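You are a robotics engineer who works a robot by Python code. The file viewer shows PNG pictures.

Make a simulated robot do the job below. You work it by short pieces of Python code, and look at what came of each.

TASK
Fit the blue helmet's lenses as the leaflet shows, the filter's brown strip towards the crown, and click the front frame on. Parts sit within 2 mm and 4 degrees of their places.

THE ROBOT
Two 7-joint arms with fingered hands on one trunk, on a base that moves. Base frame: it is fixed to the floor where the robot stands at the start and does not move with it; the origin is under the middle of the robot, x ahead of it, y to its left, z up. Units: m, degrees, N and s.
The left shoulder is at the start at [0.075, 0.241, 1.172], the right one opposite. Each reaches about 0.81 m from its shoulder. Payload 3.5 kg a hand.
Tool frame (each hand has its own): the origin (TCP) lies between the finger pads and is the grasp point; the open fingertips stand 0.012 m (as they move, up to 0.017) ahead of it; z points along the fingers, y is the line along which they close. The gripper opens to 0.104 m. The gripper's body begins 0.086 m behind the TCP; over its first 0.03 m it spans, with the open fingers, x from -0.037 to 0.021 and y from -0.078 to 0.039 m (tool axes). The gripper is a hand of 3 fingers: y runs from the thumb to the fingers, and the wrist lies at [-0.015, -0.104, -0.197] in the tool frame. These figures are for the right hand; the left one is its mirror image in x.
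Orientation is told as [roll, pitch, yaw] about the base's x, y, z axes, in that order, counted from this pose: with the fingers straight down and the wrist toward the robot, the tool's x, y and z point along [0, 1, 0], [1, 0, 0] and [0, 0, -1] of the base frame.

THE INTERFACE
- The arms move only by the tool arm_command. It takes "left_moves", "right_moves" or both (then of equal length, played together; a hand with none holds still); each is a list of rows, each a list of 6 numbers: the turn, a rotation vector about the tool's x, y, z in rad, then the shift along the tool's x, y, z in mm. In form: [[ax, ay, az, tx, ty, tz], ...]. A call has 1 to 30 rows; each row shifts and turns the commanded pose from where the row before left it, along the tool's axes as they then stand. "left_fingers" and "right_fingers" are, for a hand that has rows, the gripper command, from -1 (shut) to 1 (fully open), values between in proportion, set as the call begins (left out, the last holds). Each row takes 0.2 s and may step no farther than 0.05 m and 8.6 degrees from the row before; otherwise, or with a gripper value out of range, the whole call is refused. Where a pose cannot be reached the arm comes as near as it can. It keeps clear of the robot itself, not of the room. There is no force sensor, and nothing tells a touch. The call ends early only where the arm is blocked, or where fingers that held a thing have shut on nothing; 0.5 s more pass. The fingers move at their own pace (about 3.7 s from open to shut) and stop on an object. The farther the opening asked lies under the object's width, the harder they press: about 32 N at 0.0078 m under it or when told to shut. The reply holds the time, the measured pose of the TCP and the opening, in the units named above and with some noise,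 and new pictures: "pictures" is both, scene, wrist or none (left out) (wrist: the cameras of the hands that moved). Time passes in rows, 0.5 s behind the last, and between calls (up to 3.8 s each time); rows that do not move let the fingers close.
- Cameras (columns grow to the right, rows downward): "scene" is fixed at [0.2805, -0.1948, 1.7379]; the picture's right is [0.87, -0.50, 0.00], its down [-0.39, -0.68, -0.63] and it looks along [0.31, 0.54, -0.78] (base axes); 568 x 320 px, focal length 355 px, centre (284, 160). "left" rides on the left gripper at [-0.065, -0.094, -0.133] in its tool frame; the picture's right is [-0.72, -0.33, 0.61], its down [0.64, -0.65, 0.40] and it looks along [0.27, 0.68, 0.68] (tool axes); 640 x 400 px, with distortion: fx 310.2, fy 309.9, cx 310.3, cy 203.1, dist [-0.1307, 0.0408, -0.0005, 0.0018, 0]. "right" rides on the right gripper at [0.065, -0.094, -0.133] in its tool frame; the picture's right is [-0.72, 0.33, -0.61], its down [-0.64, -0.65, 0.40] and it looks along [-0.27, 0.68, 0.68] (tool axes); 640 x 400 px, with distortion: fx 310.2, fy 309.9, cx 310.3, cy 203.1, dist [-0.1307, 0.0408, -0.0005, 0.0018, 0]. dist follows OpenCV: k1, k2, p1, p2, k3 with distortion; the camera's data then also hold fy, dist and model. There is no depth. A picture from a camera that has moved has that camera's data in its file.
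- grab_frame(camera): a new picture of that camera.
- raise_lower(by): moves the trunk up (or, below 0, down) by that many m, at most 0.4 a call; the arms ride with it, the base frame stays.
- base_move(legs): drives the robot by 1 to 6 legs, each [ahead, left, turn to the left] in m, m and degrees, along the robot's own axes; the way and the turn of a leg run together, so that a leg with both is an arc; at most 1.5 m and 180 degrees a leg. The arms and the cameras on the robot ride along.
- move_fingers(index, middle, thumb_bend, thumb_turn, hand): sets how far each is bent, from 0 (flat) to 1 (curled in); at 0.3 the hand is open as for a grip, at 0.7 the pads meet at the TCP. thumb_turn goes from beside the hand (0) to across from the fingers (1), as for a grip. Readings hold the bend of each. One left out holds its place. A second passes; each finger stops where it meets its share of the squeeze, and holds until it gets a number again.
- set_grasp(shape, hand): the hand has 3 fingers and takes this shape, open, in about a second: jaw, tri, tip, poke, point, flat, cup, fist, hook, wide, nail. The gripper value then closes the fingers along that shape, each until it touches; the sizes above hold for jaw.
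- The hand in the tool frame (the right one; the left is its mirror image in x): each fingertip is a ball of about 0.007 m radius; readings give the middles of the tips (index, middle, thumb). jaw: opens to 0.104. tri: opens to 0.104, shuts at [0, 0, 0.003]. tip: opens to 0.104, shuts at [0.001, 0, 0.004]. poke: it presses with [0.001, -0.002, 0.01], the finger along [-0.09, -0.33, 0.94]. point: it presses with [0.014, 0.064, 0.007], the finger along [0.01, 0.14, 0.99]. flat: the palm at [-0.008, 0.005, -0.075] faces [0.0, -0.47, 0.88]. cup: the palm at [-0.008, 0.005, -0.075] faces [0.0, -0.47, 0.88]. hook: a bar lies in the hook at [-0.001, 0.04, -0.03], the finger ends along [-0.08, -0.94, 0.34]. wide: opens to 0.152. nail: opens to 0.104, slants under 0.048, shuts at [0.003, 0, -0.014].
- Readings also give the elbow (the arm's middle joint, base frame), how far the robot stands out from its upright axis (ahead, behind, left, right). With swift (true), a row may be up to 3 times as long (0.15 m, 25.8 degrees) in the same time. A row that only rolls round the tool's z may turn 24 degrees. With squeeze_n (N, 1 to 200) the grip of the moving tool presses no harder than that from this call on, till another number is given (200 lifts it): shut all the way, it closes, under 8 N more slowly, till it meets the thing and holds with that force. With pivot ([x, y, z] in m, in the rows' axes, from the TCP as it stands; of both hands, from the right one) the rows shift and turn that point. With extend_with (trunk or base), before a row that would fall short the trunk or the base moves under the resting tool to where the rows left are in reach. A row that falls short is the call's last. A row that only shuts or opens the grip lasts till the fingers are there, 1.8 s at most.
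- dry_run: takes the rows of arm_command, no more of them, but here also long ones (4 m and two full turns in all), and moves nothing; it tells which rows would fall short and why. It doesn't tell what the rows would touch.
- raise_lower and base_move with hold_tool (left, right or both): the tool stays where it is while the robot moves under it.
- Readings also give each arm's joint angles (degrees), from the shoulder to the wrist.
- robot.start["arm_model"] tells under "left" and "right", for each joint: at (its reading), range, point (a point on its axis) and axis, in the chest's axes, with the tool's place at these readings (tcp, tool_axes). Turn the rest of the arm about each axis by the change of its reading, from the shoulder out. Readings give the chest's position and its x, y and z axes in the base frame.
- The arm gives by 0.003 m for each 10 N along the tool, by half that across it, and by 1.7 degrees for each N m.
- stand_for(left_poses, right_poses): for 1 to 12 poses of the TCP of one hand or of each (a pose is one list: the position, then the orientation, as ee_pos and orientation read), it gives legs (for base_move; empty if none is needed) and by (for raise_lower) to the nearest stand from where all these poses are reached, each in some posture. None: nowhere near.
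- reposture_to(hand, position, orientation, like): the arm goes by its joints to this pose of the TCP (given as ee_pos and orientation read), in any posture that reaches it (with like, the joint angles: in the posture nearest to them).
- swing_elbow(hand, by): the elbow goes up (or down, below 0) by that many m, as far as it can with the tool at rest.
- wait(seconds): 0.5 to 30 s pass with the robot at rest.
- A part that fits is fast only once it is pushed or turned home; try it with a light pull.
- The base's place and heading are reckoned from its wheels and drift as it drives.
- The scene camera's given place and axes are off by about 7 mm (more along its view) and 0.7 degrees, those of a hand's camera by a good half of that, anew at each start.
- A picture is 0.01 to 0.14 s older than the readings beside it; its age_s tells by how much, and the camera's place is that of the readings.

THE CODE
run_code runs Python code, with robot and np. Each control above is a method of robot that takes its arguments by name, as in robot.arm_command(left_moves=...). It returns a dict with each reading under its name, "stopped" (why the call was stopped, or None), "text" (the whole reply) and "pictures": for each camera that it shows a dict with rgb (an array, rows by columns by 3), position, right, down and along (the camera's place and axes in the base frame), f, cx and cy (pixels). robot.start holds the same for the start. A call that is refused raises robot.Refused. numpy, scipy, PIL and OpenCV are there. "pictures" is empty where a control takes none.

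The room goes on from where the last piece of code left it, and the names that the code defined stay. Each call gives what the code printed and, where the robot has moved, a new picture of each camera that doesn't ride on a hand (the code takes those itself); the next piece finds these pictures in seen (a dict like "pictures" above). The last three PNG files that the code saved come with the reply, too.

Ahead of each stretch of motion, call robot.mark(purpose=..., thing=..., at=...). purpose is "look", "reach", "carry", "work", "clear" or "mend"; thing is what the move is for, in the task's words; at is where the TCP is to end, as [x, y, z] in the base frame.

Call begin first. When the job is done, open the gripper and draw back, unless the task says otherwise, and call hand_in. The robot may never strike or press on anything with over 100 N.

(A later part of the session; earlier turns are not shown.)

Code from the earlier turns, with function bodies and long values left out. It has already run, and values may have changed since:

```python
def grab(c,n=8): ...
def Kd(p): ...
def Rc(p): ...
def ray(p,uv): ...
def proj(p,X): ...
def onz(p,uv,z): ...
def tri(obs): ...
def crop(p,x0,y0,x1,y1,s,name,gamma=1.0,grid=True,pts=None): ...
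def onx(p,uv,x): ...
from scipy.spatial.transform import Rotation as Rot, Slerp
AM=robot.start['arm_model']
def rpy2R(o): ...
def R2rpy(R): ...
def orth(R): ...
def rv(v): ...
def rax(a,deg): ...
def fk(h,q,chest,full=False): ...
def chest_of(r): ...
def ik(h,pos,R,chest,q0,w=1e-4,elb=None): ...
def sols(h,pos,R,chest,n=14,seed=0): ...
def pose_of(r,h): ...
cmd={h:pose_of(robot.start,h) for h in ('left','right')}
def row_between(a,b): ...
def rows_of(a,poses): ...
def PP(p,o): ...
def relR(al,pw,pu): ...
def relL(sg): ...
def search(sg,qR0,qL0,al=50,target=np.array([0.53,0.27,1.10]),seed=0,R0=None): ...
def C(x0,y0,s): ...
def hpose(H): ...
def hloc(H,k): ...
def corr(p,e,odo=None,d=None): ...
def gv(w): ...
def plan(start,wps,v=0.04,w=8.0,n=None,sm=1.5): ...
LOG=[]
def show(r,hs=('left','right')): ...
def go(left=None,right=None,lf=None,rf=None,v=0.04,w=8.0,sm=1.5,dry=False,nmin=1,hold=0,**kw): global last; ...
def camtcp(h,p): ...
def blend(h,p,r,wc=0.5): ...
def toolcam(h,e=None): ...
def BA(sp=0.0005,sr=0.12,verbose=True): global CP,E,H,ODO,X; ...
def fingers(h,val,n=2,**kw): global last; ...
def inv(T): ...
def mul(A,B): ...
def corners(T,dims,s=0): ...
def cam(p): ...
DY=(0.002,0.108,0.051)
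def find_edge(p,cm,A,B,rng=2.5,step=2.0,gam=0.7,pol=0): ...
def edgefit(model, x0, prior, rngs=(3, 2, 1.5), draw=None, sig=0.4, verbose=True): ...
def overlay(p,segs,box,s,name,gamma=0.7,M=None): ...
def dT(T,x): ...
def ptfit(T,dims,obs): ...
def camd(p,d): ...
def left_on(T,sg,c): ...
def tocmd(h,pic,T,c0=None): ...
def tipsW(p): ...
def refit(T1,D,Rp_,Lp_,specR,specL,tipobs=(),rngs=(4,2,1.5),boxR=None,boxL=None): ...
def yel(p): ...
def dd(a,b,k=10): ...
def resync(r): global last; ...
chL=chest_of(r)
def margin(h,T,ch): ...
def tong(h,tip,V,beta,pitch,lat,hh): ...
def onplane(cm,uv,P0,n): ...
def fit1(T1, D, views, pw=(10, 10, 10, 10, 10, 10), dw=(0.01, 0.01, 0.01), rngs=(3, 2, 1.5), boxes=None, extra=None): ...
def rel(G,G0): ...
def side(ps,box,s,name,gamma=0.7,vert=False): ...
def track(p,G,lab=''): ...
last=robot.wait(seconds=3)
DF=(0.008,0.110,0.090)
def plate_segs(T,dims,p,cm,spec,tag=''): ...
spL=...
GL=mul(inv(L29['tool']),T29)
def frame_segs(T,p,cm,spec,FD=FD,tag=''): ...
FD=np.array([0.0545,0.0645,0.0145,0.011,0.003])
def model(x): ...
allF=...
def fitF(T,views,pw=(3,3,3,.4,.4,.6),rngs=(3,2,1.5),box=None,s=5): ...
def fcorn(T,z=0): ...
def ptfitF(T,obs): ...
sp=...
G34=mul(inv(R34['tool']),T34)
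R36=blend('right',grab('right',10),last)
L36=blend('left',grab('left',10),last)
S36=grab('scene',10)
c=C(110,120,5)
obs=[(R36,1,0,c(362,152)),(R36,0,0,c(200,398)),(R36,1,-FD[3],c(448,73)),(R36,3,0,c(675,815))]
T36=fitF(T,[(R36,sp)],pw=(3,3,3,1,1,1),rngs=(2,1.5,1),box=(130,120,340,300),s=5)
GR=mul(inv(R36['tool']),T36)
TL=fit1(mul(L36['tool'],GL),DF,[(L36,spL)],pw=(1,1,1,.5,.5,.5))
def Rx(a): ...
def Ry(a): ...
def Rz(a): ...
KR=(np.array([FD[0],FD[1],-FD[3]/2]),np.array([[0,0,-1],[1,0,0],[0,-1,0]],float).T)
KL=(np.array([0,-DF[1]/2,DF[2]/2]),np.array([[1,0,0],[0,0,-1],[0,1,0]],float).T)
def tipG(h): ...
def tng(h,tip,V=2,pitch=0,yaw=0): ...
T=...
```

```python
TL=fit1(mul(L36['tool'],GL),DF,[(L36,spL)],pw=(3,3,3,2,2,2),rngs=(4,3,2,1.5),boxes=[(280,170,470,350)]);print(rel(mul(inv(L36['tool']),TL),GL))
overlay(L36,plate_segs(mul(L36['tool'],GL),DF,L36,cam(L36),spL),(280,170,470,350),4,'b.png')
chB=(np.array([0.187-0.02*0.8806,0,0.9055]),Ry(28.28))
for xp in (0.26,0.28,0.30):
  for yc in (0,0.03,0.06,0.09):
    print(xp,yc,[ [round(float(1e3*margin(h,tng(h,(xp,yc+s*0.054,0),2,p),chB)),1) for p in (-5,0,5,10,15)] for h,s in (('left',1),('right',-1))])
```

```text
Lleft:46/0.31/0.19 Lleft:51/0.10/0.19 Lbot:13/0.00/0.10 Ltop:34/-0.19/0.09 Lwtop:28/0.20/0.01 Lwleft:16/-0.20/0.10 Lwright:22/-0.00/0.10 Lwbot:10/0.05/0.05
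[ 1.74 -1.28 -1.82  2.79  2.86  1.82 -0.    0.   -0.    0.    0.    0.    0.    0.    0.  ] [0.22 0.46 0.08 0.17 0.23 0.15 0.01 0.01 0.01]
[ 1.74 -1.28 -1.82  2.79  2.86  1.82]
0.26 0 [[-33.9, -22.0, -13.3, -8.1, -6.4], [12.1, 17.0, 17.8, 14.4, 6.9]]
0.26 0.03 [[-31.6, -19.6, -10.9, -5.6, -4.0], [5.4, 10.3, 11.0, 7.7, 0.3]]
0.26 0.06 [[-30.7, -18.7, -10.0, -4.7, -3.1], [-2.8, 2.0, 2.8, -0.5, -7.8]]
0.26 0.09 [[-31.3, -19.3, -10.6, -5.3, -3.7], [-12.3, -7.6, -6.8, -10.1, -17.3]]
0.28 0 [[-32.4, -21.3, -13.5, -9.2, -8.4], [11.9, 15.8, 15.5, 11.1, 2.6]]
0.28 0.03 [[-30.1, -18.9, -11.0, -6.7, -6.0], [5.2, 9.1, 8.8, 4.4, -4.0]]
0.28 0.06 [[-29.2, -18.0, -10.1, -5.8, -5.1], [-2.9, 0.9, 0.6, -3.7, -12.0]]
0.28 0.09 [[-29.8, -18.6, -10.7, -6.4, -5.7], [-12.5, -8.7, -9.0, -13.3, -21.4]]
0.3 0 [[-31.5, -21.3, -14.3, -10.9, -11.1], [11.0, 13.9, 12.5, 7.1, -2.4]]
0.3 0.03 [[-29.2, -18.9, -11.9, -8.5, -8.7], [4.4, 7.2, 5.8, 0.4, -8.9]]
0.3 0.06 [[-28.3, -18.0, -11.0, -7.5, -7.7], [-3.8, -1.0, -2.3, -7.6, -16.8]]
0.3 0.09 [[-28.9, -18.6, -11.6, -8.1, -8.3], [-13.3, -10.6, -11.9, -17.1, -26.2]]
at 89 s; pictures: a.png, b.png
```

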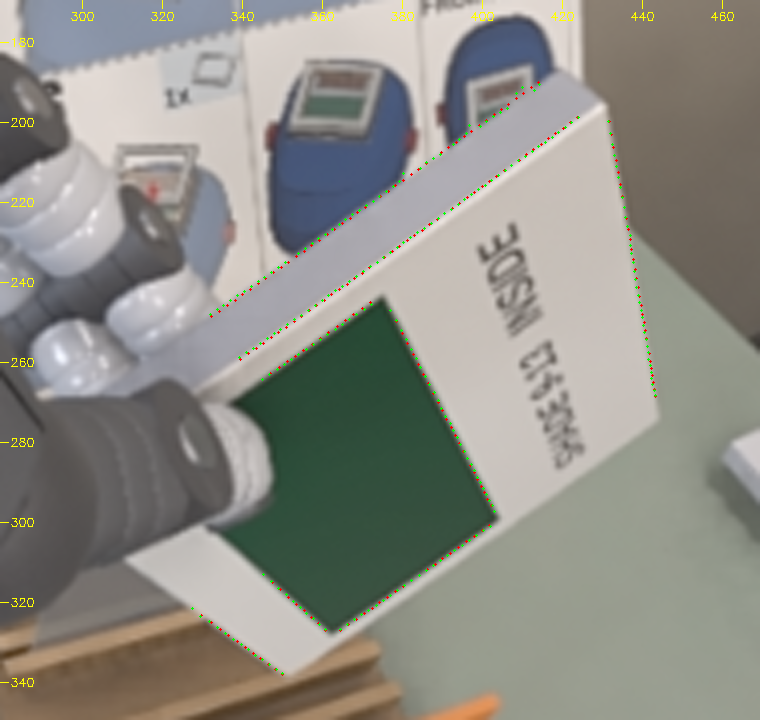

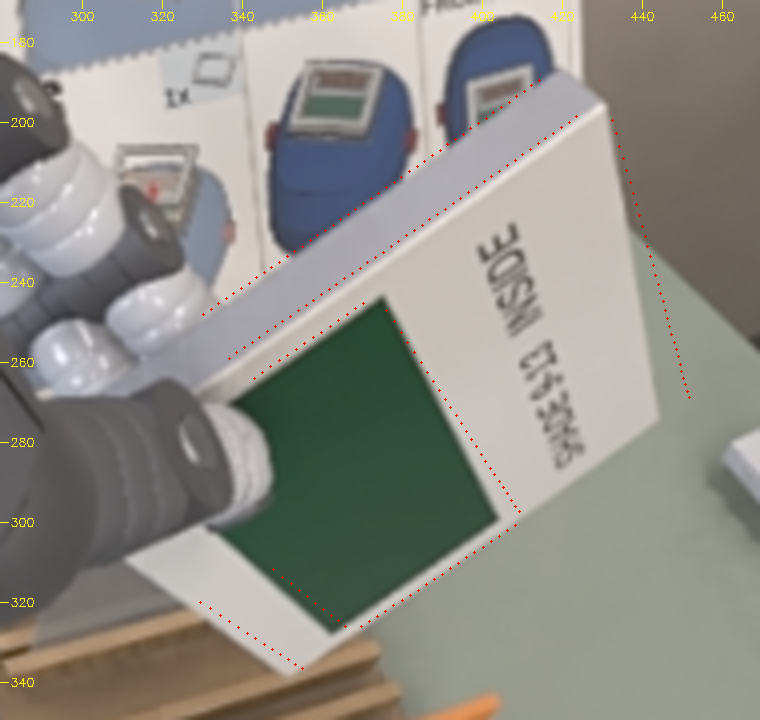

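```python
GL0=GL;GL=mul(inv(L36['tool']),TL);print(corners(GL,DF));print('tips in plate',((tipsW(L36)-TL[0])@TL[1]*1e3).round(1).tolist())
for h,s in (('left',1),('right',-1)):
    T=tng(h,(0.27,s*0.054,0));print(h,T[0],R2rpy(T[1]))
for V in (2,8):
 for xp in (0.26,0.28):
  for yc in (0,0.03,0.06):
    print(V,xp,yc,[ [round(float(1e3*margin(h,tng(h,(xp,yc+s*0.054,0),V,p),chB)),1) for p in (-5,0,5,10,15)] for h,s in (('left',1),('right',-1))])
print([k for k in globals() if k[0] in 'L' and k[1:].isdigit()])
for r,c_ in LOG[-14:]: print(r['time'],r['left_orientation'],r['left_grip_width'],r['left_fingertips'])
```

```text
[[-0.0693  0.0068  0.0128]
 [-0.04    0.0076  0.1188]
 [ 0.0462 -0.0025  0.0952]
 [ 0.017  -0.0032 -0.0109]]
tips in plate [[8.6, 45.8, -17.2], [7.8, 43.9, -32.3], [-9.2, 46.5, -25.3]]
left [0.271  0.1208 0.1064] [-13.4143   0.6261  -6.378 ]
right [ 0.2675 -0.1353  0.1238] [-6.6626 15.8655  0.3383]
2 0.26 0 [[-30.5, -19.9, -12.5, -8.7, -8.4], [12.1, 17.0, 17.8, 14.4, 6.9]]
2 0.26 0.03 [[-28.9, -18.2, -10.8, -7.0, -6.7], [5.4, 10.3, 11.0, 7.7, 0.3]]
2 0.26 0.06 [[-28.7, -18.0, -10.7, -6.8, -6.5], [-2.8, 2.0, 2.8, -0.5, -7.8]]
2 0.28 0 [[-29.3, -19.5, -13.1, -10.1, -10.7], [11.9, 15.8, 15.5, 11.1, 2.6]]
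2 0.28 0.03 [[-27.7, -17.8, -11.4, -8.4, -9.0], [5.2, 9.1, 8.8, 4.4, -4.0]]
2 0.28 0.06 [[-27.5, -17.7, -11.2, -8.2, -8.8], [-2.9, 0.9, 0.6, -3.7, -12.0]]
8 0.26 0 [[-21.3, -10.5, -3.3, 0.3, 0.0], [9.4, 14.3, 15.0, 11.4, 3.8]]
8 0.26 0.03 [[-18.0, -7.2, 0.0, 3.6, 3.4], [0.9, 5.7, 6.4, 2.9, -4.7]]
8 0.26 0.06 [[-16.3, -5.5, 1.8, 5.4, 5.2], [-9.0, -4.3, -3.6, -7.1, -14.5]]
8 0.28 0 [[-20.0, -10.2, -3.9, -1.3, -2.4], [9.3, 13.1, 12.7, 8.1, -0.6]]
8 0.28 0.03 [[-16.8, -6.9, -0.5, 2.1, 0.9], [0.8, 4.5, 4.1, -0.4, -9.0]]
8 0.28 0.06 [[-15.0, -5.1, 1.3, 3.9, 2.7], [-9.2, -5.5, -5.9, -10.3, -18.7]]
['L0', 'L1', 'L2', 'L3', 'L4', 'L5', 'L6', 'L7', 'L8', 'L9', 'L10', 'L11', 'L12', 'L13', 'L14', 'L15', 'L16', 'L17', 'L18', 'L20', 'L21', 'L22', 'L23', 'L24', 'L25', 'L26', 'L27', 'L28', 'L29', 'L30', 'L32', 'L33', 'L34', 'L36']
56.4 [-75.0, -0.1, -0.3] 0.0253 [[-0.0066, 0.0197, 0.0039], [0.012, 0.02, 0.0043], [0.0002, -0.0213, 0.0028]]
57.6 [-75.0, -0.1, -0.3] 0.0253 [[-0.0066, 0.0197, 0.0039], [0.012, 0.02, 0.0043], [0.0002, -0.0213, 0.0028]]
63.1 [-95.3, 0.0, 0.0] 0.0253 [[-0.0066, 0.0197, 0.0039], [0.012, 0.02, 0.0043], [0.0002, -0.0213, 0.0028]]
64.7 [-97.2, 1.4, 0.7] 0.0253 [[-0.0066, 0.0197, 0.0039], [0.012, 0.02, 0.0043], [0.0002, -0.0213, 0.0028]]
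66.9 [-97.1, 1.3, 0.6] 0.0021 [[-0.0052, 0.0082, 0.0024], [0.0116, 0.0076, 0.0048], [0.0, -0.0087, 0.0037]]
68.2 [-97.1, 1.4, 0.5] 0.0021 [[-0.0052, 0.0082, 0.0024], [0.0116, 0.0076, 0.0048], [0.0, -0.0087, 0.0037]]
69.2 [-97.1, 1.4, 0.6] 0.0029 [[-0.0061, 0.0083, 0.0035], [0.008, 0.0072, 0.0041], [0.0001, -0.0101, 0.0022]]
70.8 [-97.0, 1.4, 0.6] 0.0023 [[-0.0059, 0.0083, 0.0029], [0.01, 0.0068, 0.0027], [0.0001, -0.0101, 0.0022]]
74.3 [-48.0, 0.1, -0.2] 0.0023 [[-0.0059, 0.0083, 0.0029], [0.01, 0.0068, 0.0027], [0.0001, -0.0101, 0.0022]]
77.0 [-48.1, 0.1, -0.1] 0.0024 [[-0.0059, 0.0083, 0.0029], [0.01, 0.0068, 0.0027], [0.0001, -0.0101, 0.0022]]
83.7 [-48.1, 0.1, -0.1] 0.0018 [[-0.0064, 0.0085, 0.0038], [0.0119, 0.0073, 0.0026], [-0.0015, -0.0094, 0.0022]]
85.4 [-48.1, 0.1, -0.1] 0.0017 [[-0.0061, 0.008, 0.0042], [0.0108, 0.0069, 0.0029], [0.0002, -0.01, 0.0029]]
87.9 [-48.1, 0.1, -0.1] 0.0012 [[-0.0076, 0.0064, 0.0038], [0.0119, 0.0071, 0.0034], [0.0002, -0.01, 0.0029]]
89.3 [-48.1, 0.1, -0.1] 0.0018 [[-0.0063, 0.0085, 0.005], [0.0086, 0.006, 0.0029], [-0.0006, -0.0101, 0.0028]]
at 89 s; pictures: none, as the robot has not moved
```

```python
import io,contextlib
def quiet(f,*a,**k):
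    with contextlib.redirect_stdout(io.StringIO()): return f(*a,**k)
G=GL
for k in ('L36','L34','L33','L32','L30','L29','L28'):
    p=globals()[k]
    try:
        T=quiet(fit1,mul(p['tool'],G),DF,[(p,spL)],pw=(3,3,3,2,2,2),rngs=(5,4,3,2,1.5));G=mul(inv(p['tool']),T);print(k,p['tool'][0].round(3),rel(G,GL0),corners(G,DF)[1])
    except Exception as e: print(k,e)
for r,c_ in LOG[-8:]: print(r['time'],r['left_bend'],r['right_bend'],r['right_fingertips'],r['chest position'])
```

```text
L36 [0.5   0.359 1.15 ] [ 1.77 -1.32 -1.81  2.82  2.9   1.82] [-0.04    0.0076  0.1189]
L34 [0.5   0.359 1.15 ] [ 0.5  -1.72 -3.09  3.07 -0.1   1.39] [-0.0387  0.0036  0.1192]
L33 [0.5   0.359 1.15 ] [ 1.62 -0.48 -0.34  0.5   1.28  1.5 ] [-0.0444  0.0062  0.1172]
L32 [0.5   0.359 1.15 ] [ 1.75 -0.32 -0.27  0.64  1.49  2.01] [-0.0443  0.007   0.1171]
L30 [0.501 0.359 1.15 ] [ 0.25 -0.14  0.03  0.04  0.44  0.11] [-0.0456  0.0029  0.1167]
L29 [0.556 0.255 1.087] [ 0.01 -0.02  0.01  0.01  0.03  0.  ] [-0.0457  0.0023  0.1166]
L28 [0.555 0.255 1.087] [-1.6   0.87  2.26 -2.24 -2.96 -0.55] [-0.0507 -0.0019  0.1148]
69.2 [0.7, 0.7, 0.68, 1.0] [0.68, 0.68, 0.69, 1.0] [[0.0055, 0.0094, 0.0043], [-0.0112, 0.0101, 0.0037], [0.0001, -0.0116, 0.0041]] [0.0113, 0.1205, 1.1765]
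70.8 [0.7, 0.7, 0.68, 1.0] [0.61, 0.61, 0.64, 1.0] [[0.0063, 0.0186, 0.0034], [-0.0103, 0.0173, 0.0044], [-0.0011, -0.0188, 0.0036]] [0.0113, 0.1205, 1.1765]
74.3 [0.7, 0.7, 0.68, 1.0] [0.47, 0.47, 0.45, 1.0] [[0.0063, 0.0375, 0.0039], [-0.011, 0.037, 0.0033], [0.0001, -0.0391, 0.0042]] [0.0108, 0.1189, 1.1745]
77.0 [0.7, 0.7, 0.68, 1.0] [0.47, 0.47, 0.45, 1.0] [[0.0063, 0.0375, 0.0039], [-0.011, 0.037, 0.0033], [0.0001, -0.0391, 0.0042]] [0.0107, 0.1189, 1.1748]
83.7 [0.7, 0.7, 0.68, 1.0] [0.59, 0.59, 0.58, 1.0] [[0.006, 0.0217, 0.0041], [-0.0113, 0.0222, 0.0043], [-0.0011, -0.023, 0.0032]] [0.0599, 0.1197, 1.045]
85.4 [0.7, 0.7, 0.68, 1.0] [0.59, 0.59, 0.58, 1.0] [[0.006, 0.0217, 0.0041], [-0.0113, 0.0222, 0.0043], [-0.0011, -0.023, 0.0032]] [0.0598, 0.1196, 1.045]
87.9 [0.7, 0.7, 0.69, 1.0] [0.71, 0.71, 0.68, 1.0] [[0.0071, 0.0041, 0.0038], [-0.0078, 0.0044, 0.0033], [0.0012, -0.0081, 0.0023]] [0.0597, 0.1196, 1.0451]
89.3 [0.7, 0.7, 0.69, 1.0] [0.71, 0.71, 0.68, 1.0] [[0.0071, 0.0041, 0.0038], [-0.01, 0.004, 0.0029], [0.0012, -0.0081, 0.0023]] [0.0598, 0.1195, 1.0451]
at 89 s; pictures: none, as the robot has not moved
```

```python
print(AM['right']['range'],AM['left']['range'])
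for h,s,V,p in (('left',1,9,10),('right',-1,2,2)):
    for z in (0.0,0.15):
        T=tng(h,(0.265,0.04+s*0.054,z),V,p);print(h,z,T[0],R2rpy(T[1]),margin(h,T,chB))
        for o in sols(h,T[0],T[1],chB,n=16): print('   ',o)
print(robot.start['left_joint angles'],robot.start['right_joint angles'])
```

```text
[[-66.0, 170.0], [-23.0, 147.0], [-147.0, 147.0], [2.0, 144.0], [-164.0, 164.0], [-115.0, 115.0], [-172.0, 172.0]] [[-66.0, 170.0], [-23.0, 147.0], [-147.0, 147.0], [2.0, 144.0], [-164.0, 164.0], [-115.0, 115.0], [-172.0, 172.0]]
left 0.0 [0.2858 0.1474 0.1118] [-7.5614 11.3368 -6.3781] 0.005431812561663252
    (23, array([ 31.,   9., -84.,  28., -71., -21., 149.]), array([0.2 , 0.26, 0.59]), 0)
    (26, array([ 30.,   9., -80.,  28., 106.,  21., -32.]), array([0.2 , 0.26, 0.59]), 1)
    (5, array([  33.,  -18.,   93.,   28.,   48.,  -29., -141.]), array([0.21, 0.18, 0.6 ]), 3)
    (15, array([ 19.,  -8.,  12.,  28., -62.,  11.,  45.]), array([0.17, 0.21, 0.6 ]), 4)
    (14, array([ 20.,  -9.,  20.,  28., -72.,  12.,  49.]), array([0.17, 0.2 , 0.6 ]), 5)
    (20, array([ 19.,  -3.,  -8.,  28., -15.,   7.,  19.]), array([0.17, 0.22, 0.59]), 6)
    (15, array([  19.,   -8.,   16.,   28.,  113.,  -11., -133.]), array([0.17, 0.2 , 0.6 ]), 10)
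    (26, array([ 26.,   7., -61.,  28., -91., -16., 146.]), array([0.19, 0.25, 0.59]), 11)
    (19, array([  35.,    9., -100.,   28.,  -60.,  -25.,  153.]), array([0.21, 0.26, 0.59]), 12)
    (20, array([  22.,    4.,  -39.,   28., -118.,  -11.,  152.]), array([0.18, 0.24, 0.59]), 13)
    (26, array([ 23.,   5., -46.,  28.,  72.,  12., -31.]), array([0.18, 0.25, 0.59]), 15)
left 0.15 [0.2858 0.1474 0.2618] [-7.5614 11.3368 -6.3781] 0.15432171255615612
    (47, array([ 14.,  36., -62.,  97., -25., -43.,  81.]), array([0.13, 0.4 , 0.64]), 0)
    (47, array([ -2.,  24., -36.,  97., -19., -35.,  52.]), array([0.06, 0.35, 0.64]), 4)
    (0, array([ -11.,  -23.,   14.,   97., -160.,   36.,  136.]), array([0.03, 0.13, 0.66]), 5)
    (11, array([-13., -12.,   3.,  97.,  13., -33., -25.]), array([0.01, 0.18, 0.65]), 6)
    (2, array([-12., -21.,  12.,  97.,  18., -35., -41.]), array([0.03, 0.14, 0.66]), 10)
    (47, array([ 10.,  34., -56.,  97., -24., -41.,  76.]), array([0.12, 0.39, 0.64]), 11)
    (39, array([  46.,   39., -108.,   97.,  -24.,  -55.,  115.]), array([0.26, 0.41, 0.65]), 12)
    (0, array([ -11.,  -23.,   14.,   97., -160.,   36.,  136.]), array([0.03, 0.13, 0.66]), 13)
    (9, array([ 14.,  36., -63.,  97., 155.,  43., -98.]), array([0.14, 0.4 , 0.64]), 15)
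right 0.0 [ 0.2668 -0.0953  0.1238] [-6.6502 17.8655  0.3419] 0.008138662560641885
    (17, array([ 29.,  -1., -77.,  31., 147.,  38., -79.]), array([ 0.2 , -0.21,  0.59]), 1)
    (0, array([ 19., -23.,  28.,  31.,  48.,  12., -87.]), array([ 0.17, -0.14,  0.61]), 3)
    (11, array([ 18., -12., -17.,  31., -78., -24.,  82.]), array([ 0.16, -0.17,  0.6 ]), 4)
    (17, array([ 21.,  -6., -41.,  31., -59., -30.,  88.]), array([ 0.17, -0.19,  0.6 ]), 5)
    (7, array([ 17., -16.,   0.,  31., -94., -19.,  81.]), array([ 0.16, -0.16,  0.61]), 6)
    (14, array([ 19.,  -9., -27.,  31., 110.,  27., -96.]), array([ 0.16, -0.18,  0.6 ]), 10)
    (19, array([ 23.,  -4., -49.,  31., -52., -32.,  91.]), array([ 0.18, -0.2 ,  0.6 ]), 11)
    (22, array([ 35.,  -1., -99.,  31., -18., -40., 110.]), array([ 0.22, -0.21,  0.6 ]), 12)
    (2, array([  18.,  -21.,   20.,   31., -120.,  -13.,   87.]), array([ 0.16, -0.14,  0.61]), 13)
    (15, array([ 19.,  -8., -29.,  31., 112.,  27., -95.]), array([ 0.16, -0.18,  0.6 ]), 15)
right 0.15 [ 0.2668 -0.0953  0.2738] [-6.6502 17.8655  0.3419] 0.15034799408116734
    (0, array([  73.,    4., -146.,   96., -164.,   76.,  -42.]), array([ 0.38, -0.24,  0.67]), 0)
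    (7, array([  17.,   22.,  -68.,   96.,  157.,   71., -106.]), array([ 0.14, -0.33,  0.61]), 1)
    (0, array([-15., -23.,  -7.,  96., -38., -36.,  10.]), array([ 0.02, -0.12,  0.68]), 3)
    (13, array([-12., -10., -20.,  96., -39., -46.,  27.]), array([ 0.02, -0.18,  0.65]), 4)
    (11, array([-13., -12., -18.,  96., -39., -44.,  25.]), array([ 0.02, -0.17,  0.66]), 5)
    (0, array([-15., -23.,  -7.,  96., -38., -36.,  10.]), array([ 0.02, -0.12,  0.68]), 6)
    (0, array([  73.,    4., -146.,   96., -164.,   76.,  -42.]), array([ 0.38, -0.24,  0.67]), 7)
    (0, array([  73.,    4., -146.,   96., -164.,   76.,  -42.]), array([ 0.38, -0.24,  0.67]), 8)
    (0, array([-15., -23.,  -7.,  96., -38., -36.,  10.]), array([ 0.02, -0.12,  0.68]), 10)
    (42, array([ 11.,  19., -58.,  96., -27., -68.,  66.]), array([ 0.11, -0.31,  0.61]), 11)
    (40, array([ 29.,  25., -83.,  96., -17., -75.,  85.]), array([ 0.19, -0.34,  0.61]), 12)
    (13, array([   8.,   17.,  -54.,   96.,  151.,   66., -117.]), array([ 0.1 , -0.3 ,  0.61]), 15)
[78.1, 101.3, -16.9, 127.2, 107.3, -96.6, 33.5] [126.9, 6.0, -83.6, 107.5, -96.9, 97.8, -79.5]
at 89 s; pictures: none, as the robot has not moved
```

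```python
c=C(0,0,2)
Y=np.array([onz(cam(R36),c(*u),0.002) for u in ((906,143),(984,150),(978,182),(902,174))]);print(Y,Y.mean(0))
print('frame low',fcorn(T36,-FD[3])[:,2],'filter low',corners(TL,DF)[:,2])
def bpose(r): x,y,a=r['robot x, y, heading'];return (np.array([x,y,0.]),Rz(a))
def leg_to(r,x,y,a):
    x0,y0,a0=r['robot x, y, heading'];d=Rz(a0).T@np.array([x-x0,y-y0,0]);t=np.radians(a-a0)
    V=np.eye(2) if abs(t)<1e-6 else np.array([[np.sin(t),-(1-np.cos(t))],[1-np.cos(t),np.sin(t)]])/t
    return [float(v) for v in np.linalg.solve(V,d[:2])]+[float(a-a0)]
lg=leg_to(last,-0.18,0.26,-33);print(lg)
robot.mark(purpose='mend',thing='yellow inner lens on the floor',at=[0.16,-0.235,0.889])
r=robot.base_move(legs=[lg]);print(r['text'])
L37,R37=resync(r)
crop(R37,0,0,640,400,2,'a.png',0.7);crop(L37,0,0,640,400,2,'b.png',0.7)
```

```text
[[ 0.2553  0.0911  0.002 ]
 [ 0.1955 -0.0009  0.002 ]
 [ 0.1513  0.0255  0.002 ]
 [ 0.2118  0.119   0.002 ]] [0.2035 0.0587 0.002 ]
frame low [0.8698 0.8785 0.8822 0.8735] filter low [1.1934 1.1009 1.0525 1.1451]
[-0.1748341441870425, 0.0955206894856191, -33.3]
time: 91.5
left_ee_pos: [0.4087, 0.1547, 1.1504]
left_orientation: [-48.1, 0.1, -33.5]
left_grip_width: 0.0013
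left_shape: jaw
left_bend: [0.7, 0.7, 0.69, 1.0]
left_fingertips: [[-0.0063, 0.0085, 0.005], [0.0127, 0.0052, 0.0033], [-0.0008, -0.0094, 0.0024]]
left_joint angles: [110.1, 62.4, -46.4, 98.0, 104.3, -78.0, 58.5]
left_elbow: [0.3276, 0.5177, 1.0711]
right_ee_pos: [0.1626, -0.2441, 0.8892]
right_orientation: [-179.7, 78.1, 66.1]
right_grip_width: 0.0001
right_shape: jaw
right_bend: [0.71, 0.71, 0.68, 1.0]
right_fingertips: [[0.0071, 0.0041, 0.0038], [-0.01, 0.004, 0.0029], [0.0012, -0.0081, 0.0023]]
right_joint angles: [88.0, 57.4, -77.3, 71.3, -33.1, 83.5, -93.9]
right_elbow: [-0.1897, -0.3125, 0.9867]
trunk travel left (down, up): [-0.14, 0.614]
robot x, y, heading: [-0.18, 0.2537, -33.2]
stands out: [0.668, 0.24, 0.571, 0.545]
chest position: [-0.0917, 0.197, 1.0469]
chest axes: [[0.8019, -0.5223, -0.2901], [0.5457, 0.838, 0.0], [0.2431, -0.1583, 0.957]]
at 92 s; pictures: scene, a.png, b.png
```

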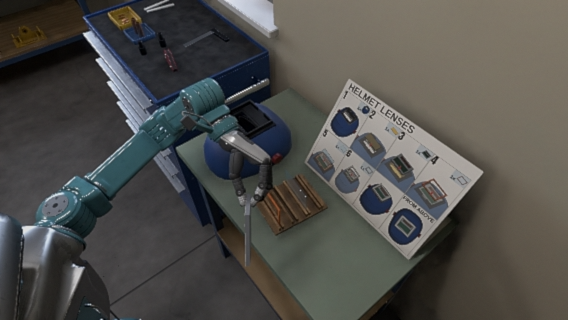

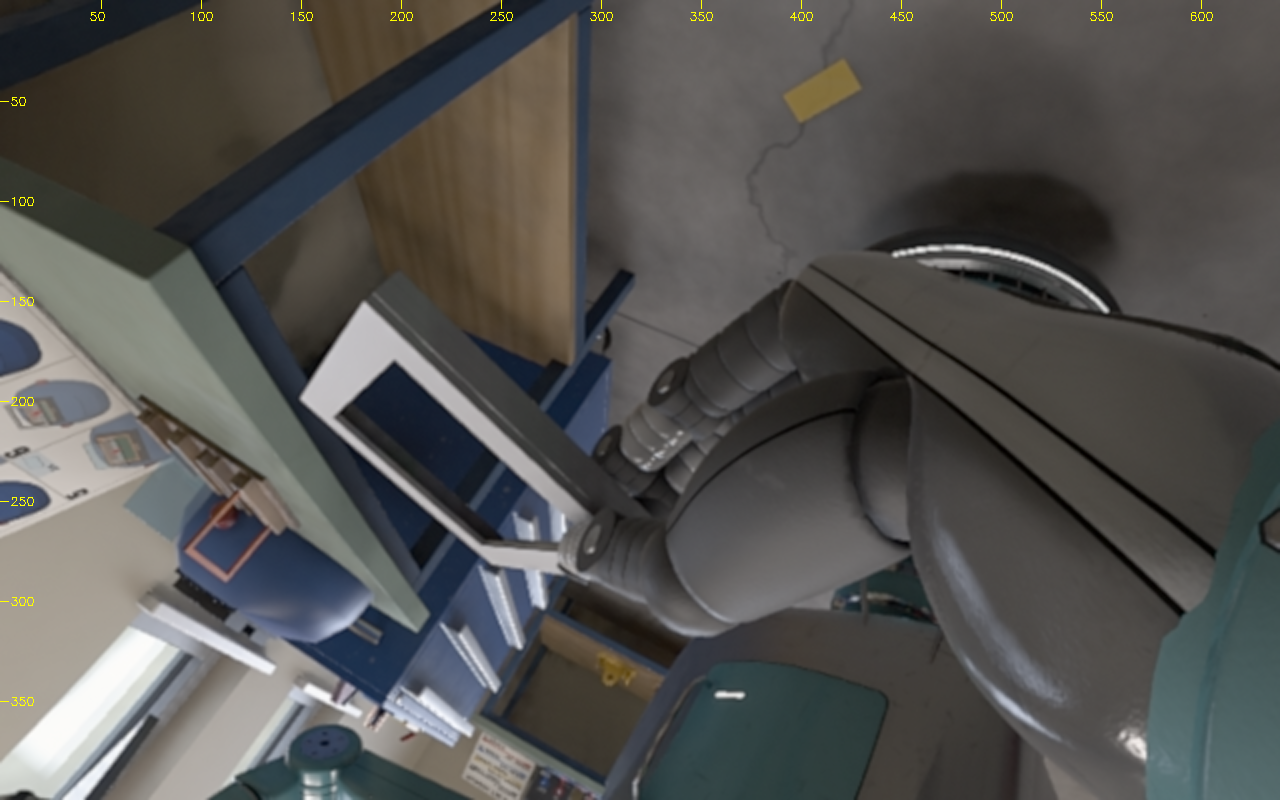

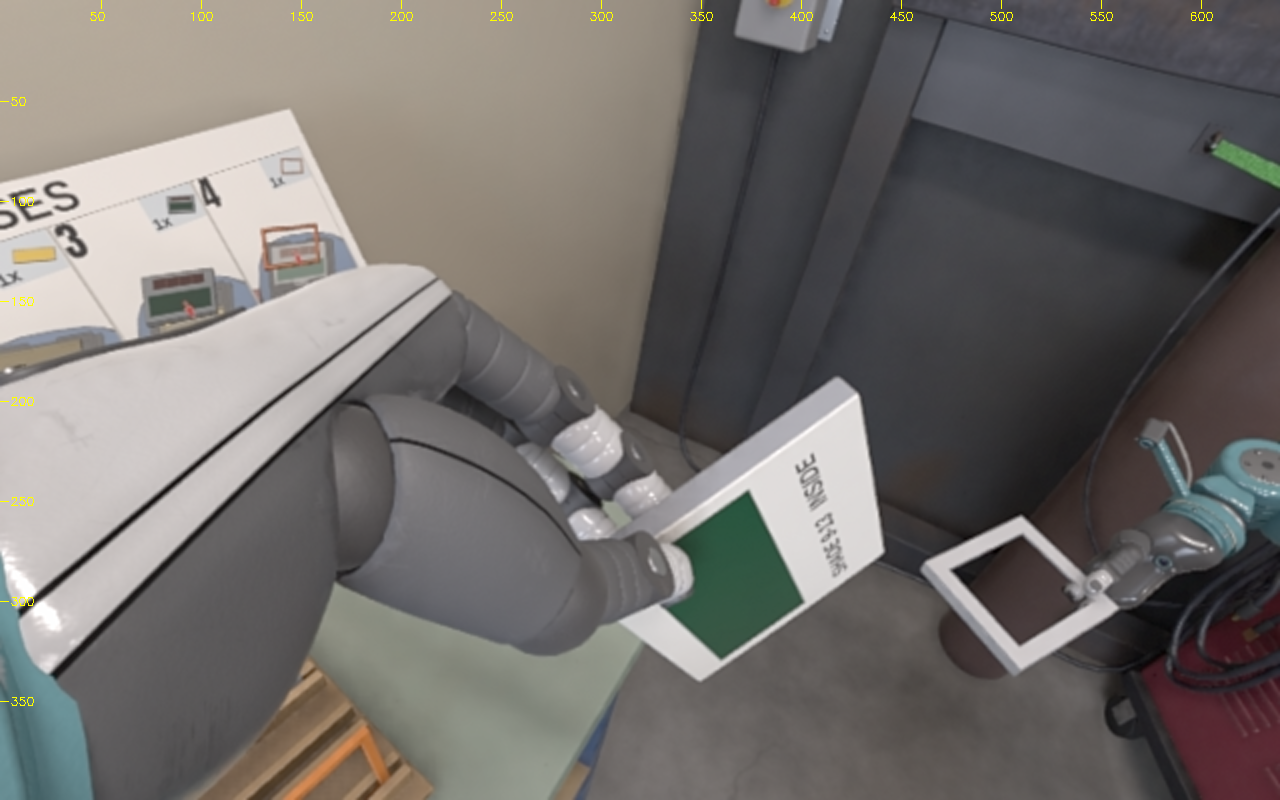

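```python
def fitL(p,box=None,show_=True):
    global GL
    T=quiet(fit1,mul(p['tool'],GL),DF,[(p,spL)],pw=(3,3,3,2,2,2),rngs=(5,4,3,2,1.5));G=mul(inv(p['tool']),T)
    if box: overlay(p,plate_segs(T,DF,p,cam(p),spL),box,4,'b.png')
    print('filter change',rel(G,GL),'tip',corners(G,DF)[1].round(4),'pads',((tipsW(p)-T[0])@T[1]*1e3).round(1).tolist());GL=G;return T
def fitR(p,box=None):
    global GR
    T=quiet(fitF,mul(p['tool'],GR),[(p,sp)],pw=(2,1,3,1,1,1),rngs=(2,1.5,1),box=box,s=4);G=mul(inv(p['tool']),T)
    print('frame change',rel(G,GR),'tip',fcorn(G)[0].round(4));GR=G;return T
fitL(L37);fitR(R37)
B=bpose(last);print('left in robot',mul(inv(B),cmd['left'])[0],R2rpy(mul(inv(B),cmd['left'])[1]))
TLh=mul(B,tng('left',(0.30,0.04+0.075,0.21),6,8));TRh=mul(B,tng('right',(0.30,0.04-0.075,0.21),2,2))
print(margin('left',TLh,chest_of(last)),margin('right',TRh,chest_of(last)))
wl=[mul(B,PP((0.44,0.20,1.08),(-45,0,-10))),mul(B,PP((0.42,0.16,0.85),(-40,-10,-12))),mul(B,PP((0.39,0.16,0.58),(-22,-8,-10))),TLh]
P=plan(cmd['left'],wl,0.045,8);q=np.array(last['left_joint angles'])
def edge_d(p): return (0.469-p[0])*0.9874+(-0.092-p[1])*0.1579
for T in P[::2]:
    q,e=ik('left',T[0],T[1],chest_of(last),q);J=fk('left',q,chest_of(last),True)[2]
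    print(T[0].round(3),q.round(),round(e,4),'elb',J[3].round(2),'clear',round(min(edge_d(x) for x in corners(mul(T,GL),DF)),3),round(edge_d(T[0]+T[1]@np.array([0.03,0.05,-0.06])),3),round(edge_d(J[5]),3))
go(left=wl,v=0.045,dry=True)
for o in sols('right',TRh[0],TRh[1],chest_of(last)): print(o)
```

```text
filter change [ 0.19 -0.01 -1.54  0.63  0.43  0.13] tip [-0.0378  0.008   0.1187] pads [[8.7, 45.6, -16.1], [7.6, 42.0, -35.1], [-8.4, 46.7, -24.2]]
frame change [ 0.22 -0.5   0.19  0.08 -0.28 -0.26] tip [0.0951 0.0303 0.109 ]
left in robot [0.546  0.24   1.1503] [-48.0234   0.1084  -0.339 ]
0.05000002008337068 0.05868512421993077
[0.396 0.158 1.142] [109.  65. -46. 102. 106. -77.  59.] 0.0 elb [0.32 0.53 1.07] clear 0.021 -0.048 0.0
[0.326 0.174 1.098] [103.  75. -45. 119. 112. -69.  59.] 0.0 elb [0.29 0.57 1.05] clear 0.086 0.018 0.051
[0.289 0.175 1.026] [ 95.  86. -50. 134. 110. -53.  55.] 0.0 elb [0.26 0.61 1.05] clear 0.122 0.056 0.085
[0.274 0.166 0.939] [ 84.  91. -61. 143.  90. -35.  57.] 0.0001 elb [0.24 0.63 1.05] clear 0.137 0.074 0.107
[0.26  0.159 0.851] [ 68.  88. -69. 144.  57. -22.  68.] 0.0287 elb [0.25 0.62 1.02] clear 0.152 0.091 0.121
[0.251 0.163 0.763] [ 48.  81. -68. 142.  16. -27.  89.] 0.0002 elb [0.26 0.61 0.98] clear 0.16 0.102 0.151
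[0.243 0.168 0.674] [ 36.  71. -68. 134.  -4. -31.  94.] 0.0001 elb [0.25 0.59 0.93] clear 0.168 0.112 0.174
[0.234 0.174 0.586] [ 27.  61. -69. 121. -17. -33.  95.] 0.0 elb [0.23 0.57 0.87] clear 0.176 0.123 0.197
[0.217 0.19  0.5  ] [ 24.  52. -71. 107. -22. -31.  96.] 0.0 elb [0.21 0.55 0.84] clear 0.19 0.137 0.213
[0.2   0.207 0.415] [ 22.  42. -72.  89. -24. -27.  96.] 0.0 elb [0.18 0.52 0.8 ] clear 0.205 0.151 0.228
[0.183 0.223 0.334] [ 22.  29. -72.  65. -29. -20.  99.] 0.0 elb [0.15 0.47 0.77] clear 0.22 0.164 0.241
22 rows; DRY: left hand would fall short: row 8, 9, 10, 11, 12 (row 8: joint 4 at its end (1 is at the shoulder); short by 0.023 m and 1.0 degrees; another posture of the arm reaches the last pose; with extend_with the robot looks for a place from which the rows are in reach)
left fingertips at the last pose, as now bent (base frame): [[0.18, 0.213, 0.315], [0.191, 0.229, 0.313], [0.171, 0.23, 0.318]]
(0, array([  55.,    6., -137.,   63., -164.,   51.,  -58.]), array([-0.07, -0.12,  0.79]), 0)
(29, array([ 11.,   6., -44.,  63., -24., -47.,  56.]), array([-0.23, -0.02,  0.74]), 4)
(17, array([  3.,  -6., -18.,  63., -34., -39.,  36.]), array([-0.22,  0.05,  0.74]), 5)
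(3, array([  1., -20.,   5.,  63., -39., -30.,  15.]), array([-0.19,  0.1 ,  0.76]), 6)
(0, array([  55.,    6., -136.,   63., -164.,   51.,  -59.]), array([-0.07, -0.12,  0.79]), 7)
(0, array([  55.,    6., -136.,   63., -164.,   51.,  -59.]), array([-0.07, -0.12,  0.79]), 8)
(22, array([  5.,  -1., -27.,  63., -30., -42.,  44.]), array([-0.23,  0.02,  0.74]), 9)
(11, array([   2.,  -12.,   -8.,   63.,  143.,   35., -153.]), array([-0.21,  0.07,  0.75]), 10)
(35, array([ 18.,  12., -61.,  63., -17., -50.,  69.]), array([-0.21, -0.06,  0.74]), 11)
(38, array([  41.,   15., -106.,   63.,    2.,  -54.,  100.]), array([-0.14, -0.12,  0.77]), 12)
at 92 s; pictures: scene
```

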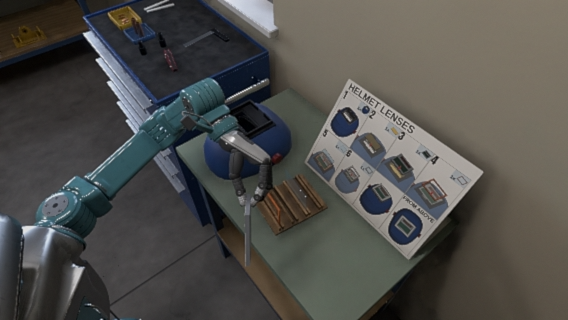

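```python
q0=np.array(last['right_joint angles']);q1,e=ik('right',TRh[0],TRh[1],chest_of(last),np.array([22,13,-68,63,-14,-51,74.]))
for t in np.linspace(0,1,11):
    p,R_,J=fk('right',q0+t*(q1-q0),chest_of(last),True);Tb=mul(inv(B),(p,R_));print(round(t,1),Tb[0].round(2),R2rpy(Tb[1]).round(),'tip',mul(Tb,tipG('right'))[0].round(2),'world',p.round(2))
wl=[mul(B,PP((0.49,0.16,1.08),(-45,0,-8))),mul(B,PP((0.48,0.11,0.85),(-38,-8,-10))),mul(B,PP((0.42,0.15,0.58),(-22,-8,-10))),TLh]
P=plan(cmd['left'],wl,0.045,8);q=np.array(last['left_joint angles'])
for T in P[::2]:
    q,e=ik('left',T[0],T[1],chest_of(last),q);J=fk('left',q,chest_of(last),True)[2]
    print(T[0].round(3),q.round(),round(e,4),'elb',J[3].round(2),'clear',round(min(edge_d(x) for x in corners(mul(T,GL),DF)),3),round(edge_d(T[0]+T[1]@np.array([0.03,0.05,-0.06])),3),round(edge_d(J[5]),3))
go(left=wl,v=0.045,dry=True)
```

```text
0.0 [ 0.56 -0.23  0.89] [-180.   78.   99.] tip [ 0.64 -0.1   0.88] world [ 0.16 -0.24  0.89]
0.1 [ 0.61 -0.2   0.84] [-130.   68.  131.] tip [ 0.71 -0.09  0.81] world [ 0.22 -0.24  0.84]
0.2 [ 0.64 -0.17  0.79] [-108.   53.  134.] tip [ 0.75 -0.1   0.72] world [ 0.26 -0.24  0.79]
0.3 [ 0.66 -0.16  0.72] [-93.  37. 129.] tip [ 0.76 -0.11  0.63] world [ 0.29 -0.24  0.72]
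0.4 [ 0.66 -0.15  0.65] [-80.  22. 119.] tip [ 0.74 -0.12  0.53] world [ 0.29 -0.24  0.65]
0.5 [ 0.64 -0.15  0.58] [-65.   8. 105.] tip [ 0.7  -0.12  0.45] world [ 0.28 -0.22  0.58]
0.6 [ 0.61 -0.14  0.51] [-49.  -1.  87.] tip [ 0.63 -0.11  0.37] world [ 0.25 -0.2   0.51]
0.7 [ 0.55 -0.14  0.45] [-32.  -4.  66.] tip [ 0.55 -0.09  0.31] world [ 0.2  -0.16  0.45]
0.8 [ 0.48 -0.13  0.39] [-17.  -1.  44.] tip [ 0.46 -0.07  0.26] world [ 0.15 -0.12  0.39]
0.9 [ 0.39 -0.13  0.36] [-8.  8. 22.] tip [ 0.38 -0.05  0.23] world [ 0.08 -0.07  0.36]
1.0 [ 0.3  -0.12  0.33] [-7. 18. -0.] tip [ 0.3  -0.03  0.21] world [ 0.01 -0.01  0.33]
[0.397 0.151 1.141] [109.  63. -46. 101. 105. -77.  59.] 0.0 elb [0.33 0.52 1.07] clear 0.022 -0.048 0.001
[0.334 0.126 1.091] [103.  66. -48. 117. 103. -69.  65.] 0.0 elb [0.32 0.53 1.05] clear 0.086 0.018 0.054
[0.307 0.109 1.012] [ 94.  69. -52. 129.  92. -58.  68.] 0.0 elb [0.31 0.55 1.03] clear 0.114 0.049 0.085
[0.293 0.095 0.925] [ 81.  70. -58. 136.  70. -48.  73.] 0.0 elb [0.31 0.55 1.  ] clear 0.129 0.066 0.108
[0.281 0.087 0.837] [ 67.  67. -63. 138.  46. -42.  78.] 0.0001 elb [0.3  0.55 0.96] clear 0.143 0.082 0.13
[0.271 0.107 0.751] [ 53.  66. -66. 135.  25. -39.  81.] 0.0 elb [0.28 0.56 0.93] clear 0.149 0.091 0.147
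[0.262 0.128 0.664] [ 40.  62. -67. 128.   7. -36.  84.] 0.0 elb [0.26 0.56 0.89] clear 0.155 0.1 0.165
[0.252 0.15  0.578] [ 29.  56. -66. 117.  -9. -33.  87.] 0.0 elb [0.23 0.56 0.86] clear 0.162 0.11 0.184
[0.23  0.174 0.495] [ 24.  49. -68. 104. -15. -30.  88.] 0.0 elb [0.2  0.54 0.82] clear 0.181 0.127 0.203
[0.206 0.198 0.412] [ 21.  40. -68.  87. -19. -26.  89.] 0.0 elb [0.17 0.52 0.79] clear 0.2 0.146 0.223
[0.184 0.221 0.333] [ 19.  28. -66.  65. -26. -19.  91.] 0.0 elb [0.14 0.47 0.76] clear 0.219 0.164 0.24
22 rows; DRY: every row is in reach
left fingertips at the last pose, as now bent (base frame): [[0.18, 0.213, 0.315], [0.191, 0.229, 0.313], [0.171, 0.23, 0.318]]
at 92 s; pictures: scene
```

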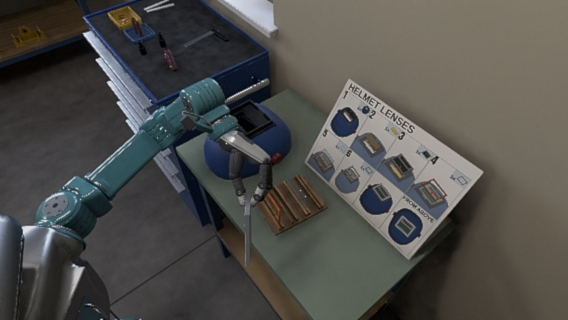

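```python
robot.mark(purpose='mend',thing='yellow inner lens on the floor',at=TRh[0].tolist())
r=robot.reposture_to(hand='right',position=TRh[0].tolist(),orientation=[float(v) for v in R2rpy(TRh[1])],like=[float(v) for v in q1]);last=r;cmd['right']=TRh;show(r)
if not r['stopped']:
    robot.mark(purpose='mend',thing='yellow inner lens on the floor',at=TLh[0].tolist())
    r=go(left=wl,v=0.045)
L38,R38=resync(last);fitL(L38);fitR(R38);print(last['chest position'],last['left_elbow'],last['right_elbow'])
crop(R38,0,0,640,400,2,'a.png',0.7);crop(L38,0,0,640,400,2,'b.png',0.7)
```

```text
Traceback (most recent call last):
  File "code82", line 2, in <module>
    r=robot.reposture_to(hand='right',position=TRh[0].tolist(),orientation=[float(v) for v in R2rpy(TRh[1])],like=[float(v) for v in q1]);last=r;cmd['right']=TRh;show(r)
Refused: it found no way there; nothing moved
at 92 s; pictures: scene
```

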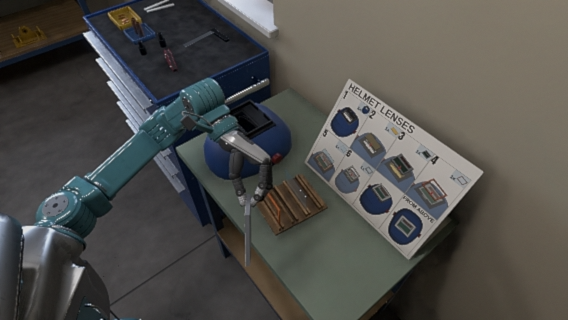

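```python
qm=q0+0.82*(q1-q0);Tm=fk('right',qm,chest_of(last));print(qm.round())
robot.mark(purpose='mend',thing='yellow inner lens on the floor',at=TRh[0].tolist())
r=robot.reposture_to(hand='right',position=Tm[0].tolist(),orientation=[float(v) for v in R2rpy(Tm[1])],like=[float(v) for v in qm]);last=r;cmd['right']=Tm;show(r)
L38,R38=resync(last);fitL(L38);fitR(R38);print(last['chest position'],last['left_elbow'],last['right_elbow'])
go(left=wl,right=[TRh],v=0.045,dry=True)
crop(R38,0,0,640,400,2,'a.png',0.7)
```

```text
[ 33.  22. -70.  65. -17. -27.  44.]
Traceback (most recent call last):
  File "code83", line 3, in <module>
    r=robot.reposture_to(hand='right',position=Tm[0].tolist(),orientation=[float(v) for v in R2rpy(Tm[1])],like=[float(v) for v in qm]);last=r;cmd['right']=Tm;show(r)
Refused: it found no way there; nothing moved
at 92 s; pictures: scene
```

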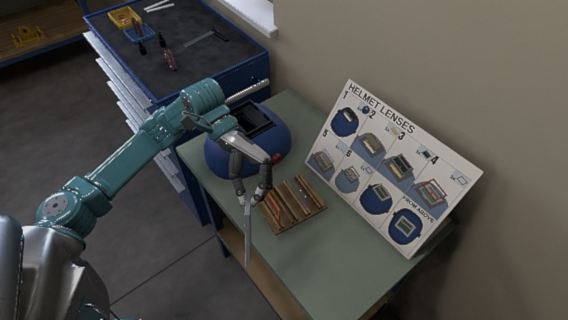

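```python
ch=chest_of(last)
TRx=mul(B,tng('right',(0.27,0.04-0.054,0.16),2,2));print(margin('right',TRx,ch))
TRu=mul(B,tng('right',(0.46,0.0-0.054,0.45),2,2))
P=[fk('right',q0+t*(q1-q0),ch) for t in np.linspace(0,1,27)[1:]]
rows=rows_of(cmd['right'],P+[TRx,TRu]);print(np.degrees(np.linalg.norm(np.array(rows)[:,:3],axis=1)).round(1),np.linalg.norm(np.array(rows)[:,3:],axis=1).round())
d=robot.dry_run(right_moves=rows);print(d['text']);print(d.keys())
d=robot.dry_run(right_moves=rows_of(cmd['right'],[TRh,TRx,TRu]));print(d['text'])
```

```text
0.01308329102655792
[ 8.8  9.   9.1  9.3  9.4  9.5  9.7  9.8  9.9 10.  10.  10.1 10.1 10.2 10.2 10.2 10.2 10.1 10.1 10.   9.9  9.8  9.7  9.6  9.5  9.4  0.   0. ] [ 28.  28.  28.  27.  27.  26.  26.  26.  27.  27.  28.  29.  29.  30.  31.  32.  33.  33.  34.  35.  35.  35.  36.  36.  36.  36.  62. 349.]
every row is in reach
right fingertips at the last pose, as now bent (base frame): [[0.138, -0.107, 0.569], [0.129, -0.122, 0.571], [0.126, -0.106, 0.575]]
dict_keys(['stopped', 'text', 'every row is in reach', 'right fingertips at the last pose, as now bent (base frame)', 'pictures'])
every row is in reach
right fingertips at the last pose, as now bent (base frame): [[0.138, -0.107, 0.569], [0.13, -0.122, 0.571], [0.126, -0.106, 0.575]]
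at 92 s; pictures: scene
```

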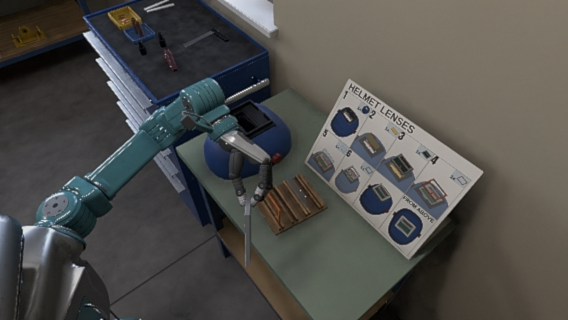

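```python
def j7test(h,P,qe,ch):
    out=[]
    for dq in (-130,130):
        ex=[fk(h,qe+np.r_[np.zeros(6),dq*k/4],ch) for k in (1,2,3,4)]
        out.append(robot.dry_run(**{h+'_moves':rows_of(cmd[h],P+ex)})['text'].split('\n')[0][:200])
    return out
P=[fk('right',q0+t*(q1-q0),ch) for t in np.linspace(0,1,26)[1:]]
print(j7test('right',P,q1,ch));print(j7test('right',[TRh],q1,ch))
q=q0.copy()
for T in plan(cmd['right'],[TRh],0.045,8)[::2]:
    q,e=ik('right',T[0],T[1],ch,q);print(q.round())
```

```text
['every row is in reach', 'every row is in reach']
['right hand would fall short: row 5 (row 5: joint 3, 7 at its end (1 is at the shoulder); short by 0.005 m and 7.0 degrees; another posture of the arm reaches the last pose; with extend_with the robot ', 'every row is in reach']
[ 87.  57. -78.  72. -35.  83. -96.]
[  84.   57.  -81.   78.  -45.   78. -106.]
[  81.   56.  -85.   85.  -59.   69. -112.]
[  77.   53.  -91.   91.  -75.   59. -113.]
[  73.   48.  -98.   96.  -98.   51. -105.]
[  65.   41. -102.   95. -126.   49.  -93.]
[  56.   30. -106.   87. -152.   52.  -84.]
[  56.   11. -131.   68. -164.   51.  -62.]
at 92 s; pictures: scene
```

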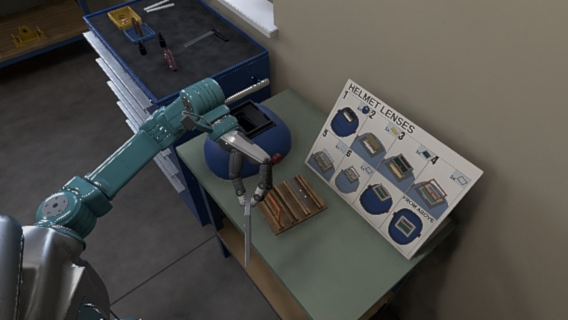

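```python
def j7test(h,P,qe,ch,dqs):
    for dq in dqs:
        ex=[fk(h,qe+np.r_[np.zeros(6),dq*k/4],ch) for k in (1,2,3,4)]
        print(dq,robot.dry_run(**{h+'_moves':rows_of(cmd[h],P+ex)})['text'].split('\n')[0][:160])
j7test('right',P,q1,ch,(-260,-220,-180,160,200))
Pa=[fk('right',q0+t*(q1-q0),ch) for t in np.linspace(0,0.85,27)[1:]]
rw=np.array(rows_of(cmd['right'],Pa));print(np.degrees(np.linalg.norm(rw[:,:3],axis=1)).round(1))
```

```text
-260 every row is in reach
-220 every row is in reach
-180 every row is in reach
160 right hand would fall short: row 29 (row 29: the arm would meet the robot's body; short by 0.018 m and 27.0 degrees; another posture of the arm reaches the last
200 right hand would fall short: row 28, 29 (row 28: the arm would meet the robot's body; short by 0.011 m and 17.0 degrees; another posture of the arm reaches the 
[7.5 7.6 7.7 7.8 7.9 8.  8.1 8.2 8.3 8.4 8.4 8.5 8.5 8.6 8.6 8.6 8.6 8.6 8.6 8.6 8.6 8.6 8.5 8.5 8.4 8.4]
at 92 s; pictures: scene
```

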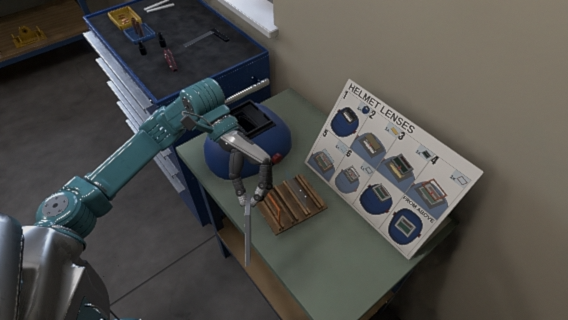

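```python
Pa=[fk('right',q0+t*(q1-q0),ch) for t in np.linspace(0,0.96,31)[1:]]
Pl=plan(cmd['left'],wl,0.045,8,30)
print('min gap',min(np.linalg.norm(fcorn(mul(a,GR))[:,None]-corners(mul(b,GL),DF)[None],axis=2).min() for a,b in zip(Pa,Pl)))
args=dict(right_moves=rows_of(cmd['right'],Pa),left_moves=rows_of(cmd['left'],Pl));print(np.degrees(np.linalg.norm(np.array(args['right_moves'])[:,:3],axis=1)).max())
d=robot.dry_run(**args);print(d['text'])
if 'short' not in d['text']:
    robot.mark(purpose='mend',thing='yellow inner lens on the floor',at=TLh[0].tolist())
    r=robot.arm_command(**args);last=r;cmd['right']=Pa[-1];cmd['left']=Pl[-1];LOG.append((r,dict(cmd)));show(r)
    L38=blend('left',grab('left',10),r);R38=blend('right',grab('right',10),r);fitL(L38);fitR(R38);print(last['chest position'],last['left_elbow'],last['right_elbow'])
    crop(R38,0,0,640,400,2,'a.png',0.7);crop(L38,0,0,640,400,2,'b.png',0.7)
```

```text
min gap 0.1422948723224651
8.463814412648336
every row is in reach
left fingertips at the last pose, as now bent (base frame): [[0.18, 0.213, 0.315], [0.19, 0.229, 0.313], [0.17, 0.23, 0.318]]
right fingertips at the last pose, as now bent (base frame): [[0.043, -0.026, 0.336], [0.036, -0.042, 0.338], [0.03, -0.027, 0.341]]
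t 98.8 stopped None
  left [0.1784 0.2235 0.3207] [-11.3, 9.4, -40.2] err mm [-1.3 -1.9  1.5] deg [-0.   0.4 -0.1] w 0.0025 q [21.7, 26.3, -70.5, 59.8, -28.6, -18.4, 97.7] 
    tips [[-0.0066, 0.0066, 0.0027], [0.0094, 0.0069, 0.0031], [-0.0008, -0.0094, 0.0024]] bend [0.7, 0.7, 0.68, 1.0]
  right [ 0.0362 -0.0317  0.3398] [-6.4, 14.2, -24.3] err mm [-1.5  0.5 -0.7] deg [ 0.3  0.2 -0.2] w 0.0002 q [5.9, -3.0, -20.9, 63.9, -27.5, -35.6, 26.9] 
    tips [[0.0071, 0.0041, 0.0038], [-0.0104, 0.0036, 0.003], [0.0012, -0.0081, 0.0023]] bend [0.71, 0.71, 0.68, 1.0]
filter change [-0.76 -0.51  0.38 -0.6  -3.27  0.53] tip [-0.0389  0.0053  0.1191] pads [[7.1, 48.5, -17.0], [8.2, 43.9, -32.2], [-8.6, 47.6, -23.6]]
frame change [ 0.26  0.3   0.69  0.32 -0.69 -0.09] tip [0.0956 0.0288 0.1097]
[-0.092, 0.1974, 1.0472] [0.1458, 0.4615, 0.7582] [-0.2201, 0.0231, 0.741]
at 99 s; pictures: scene, a.png, b.png
```

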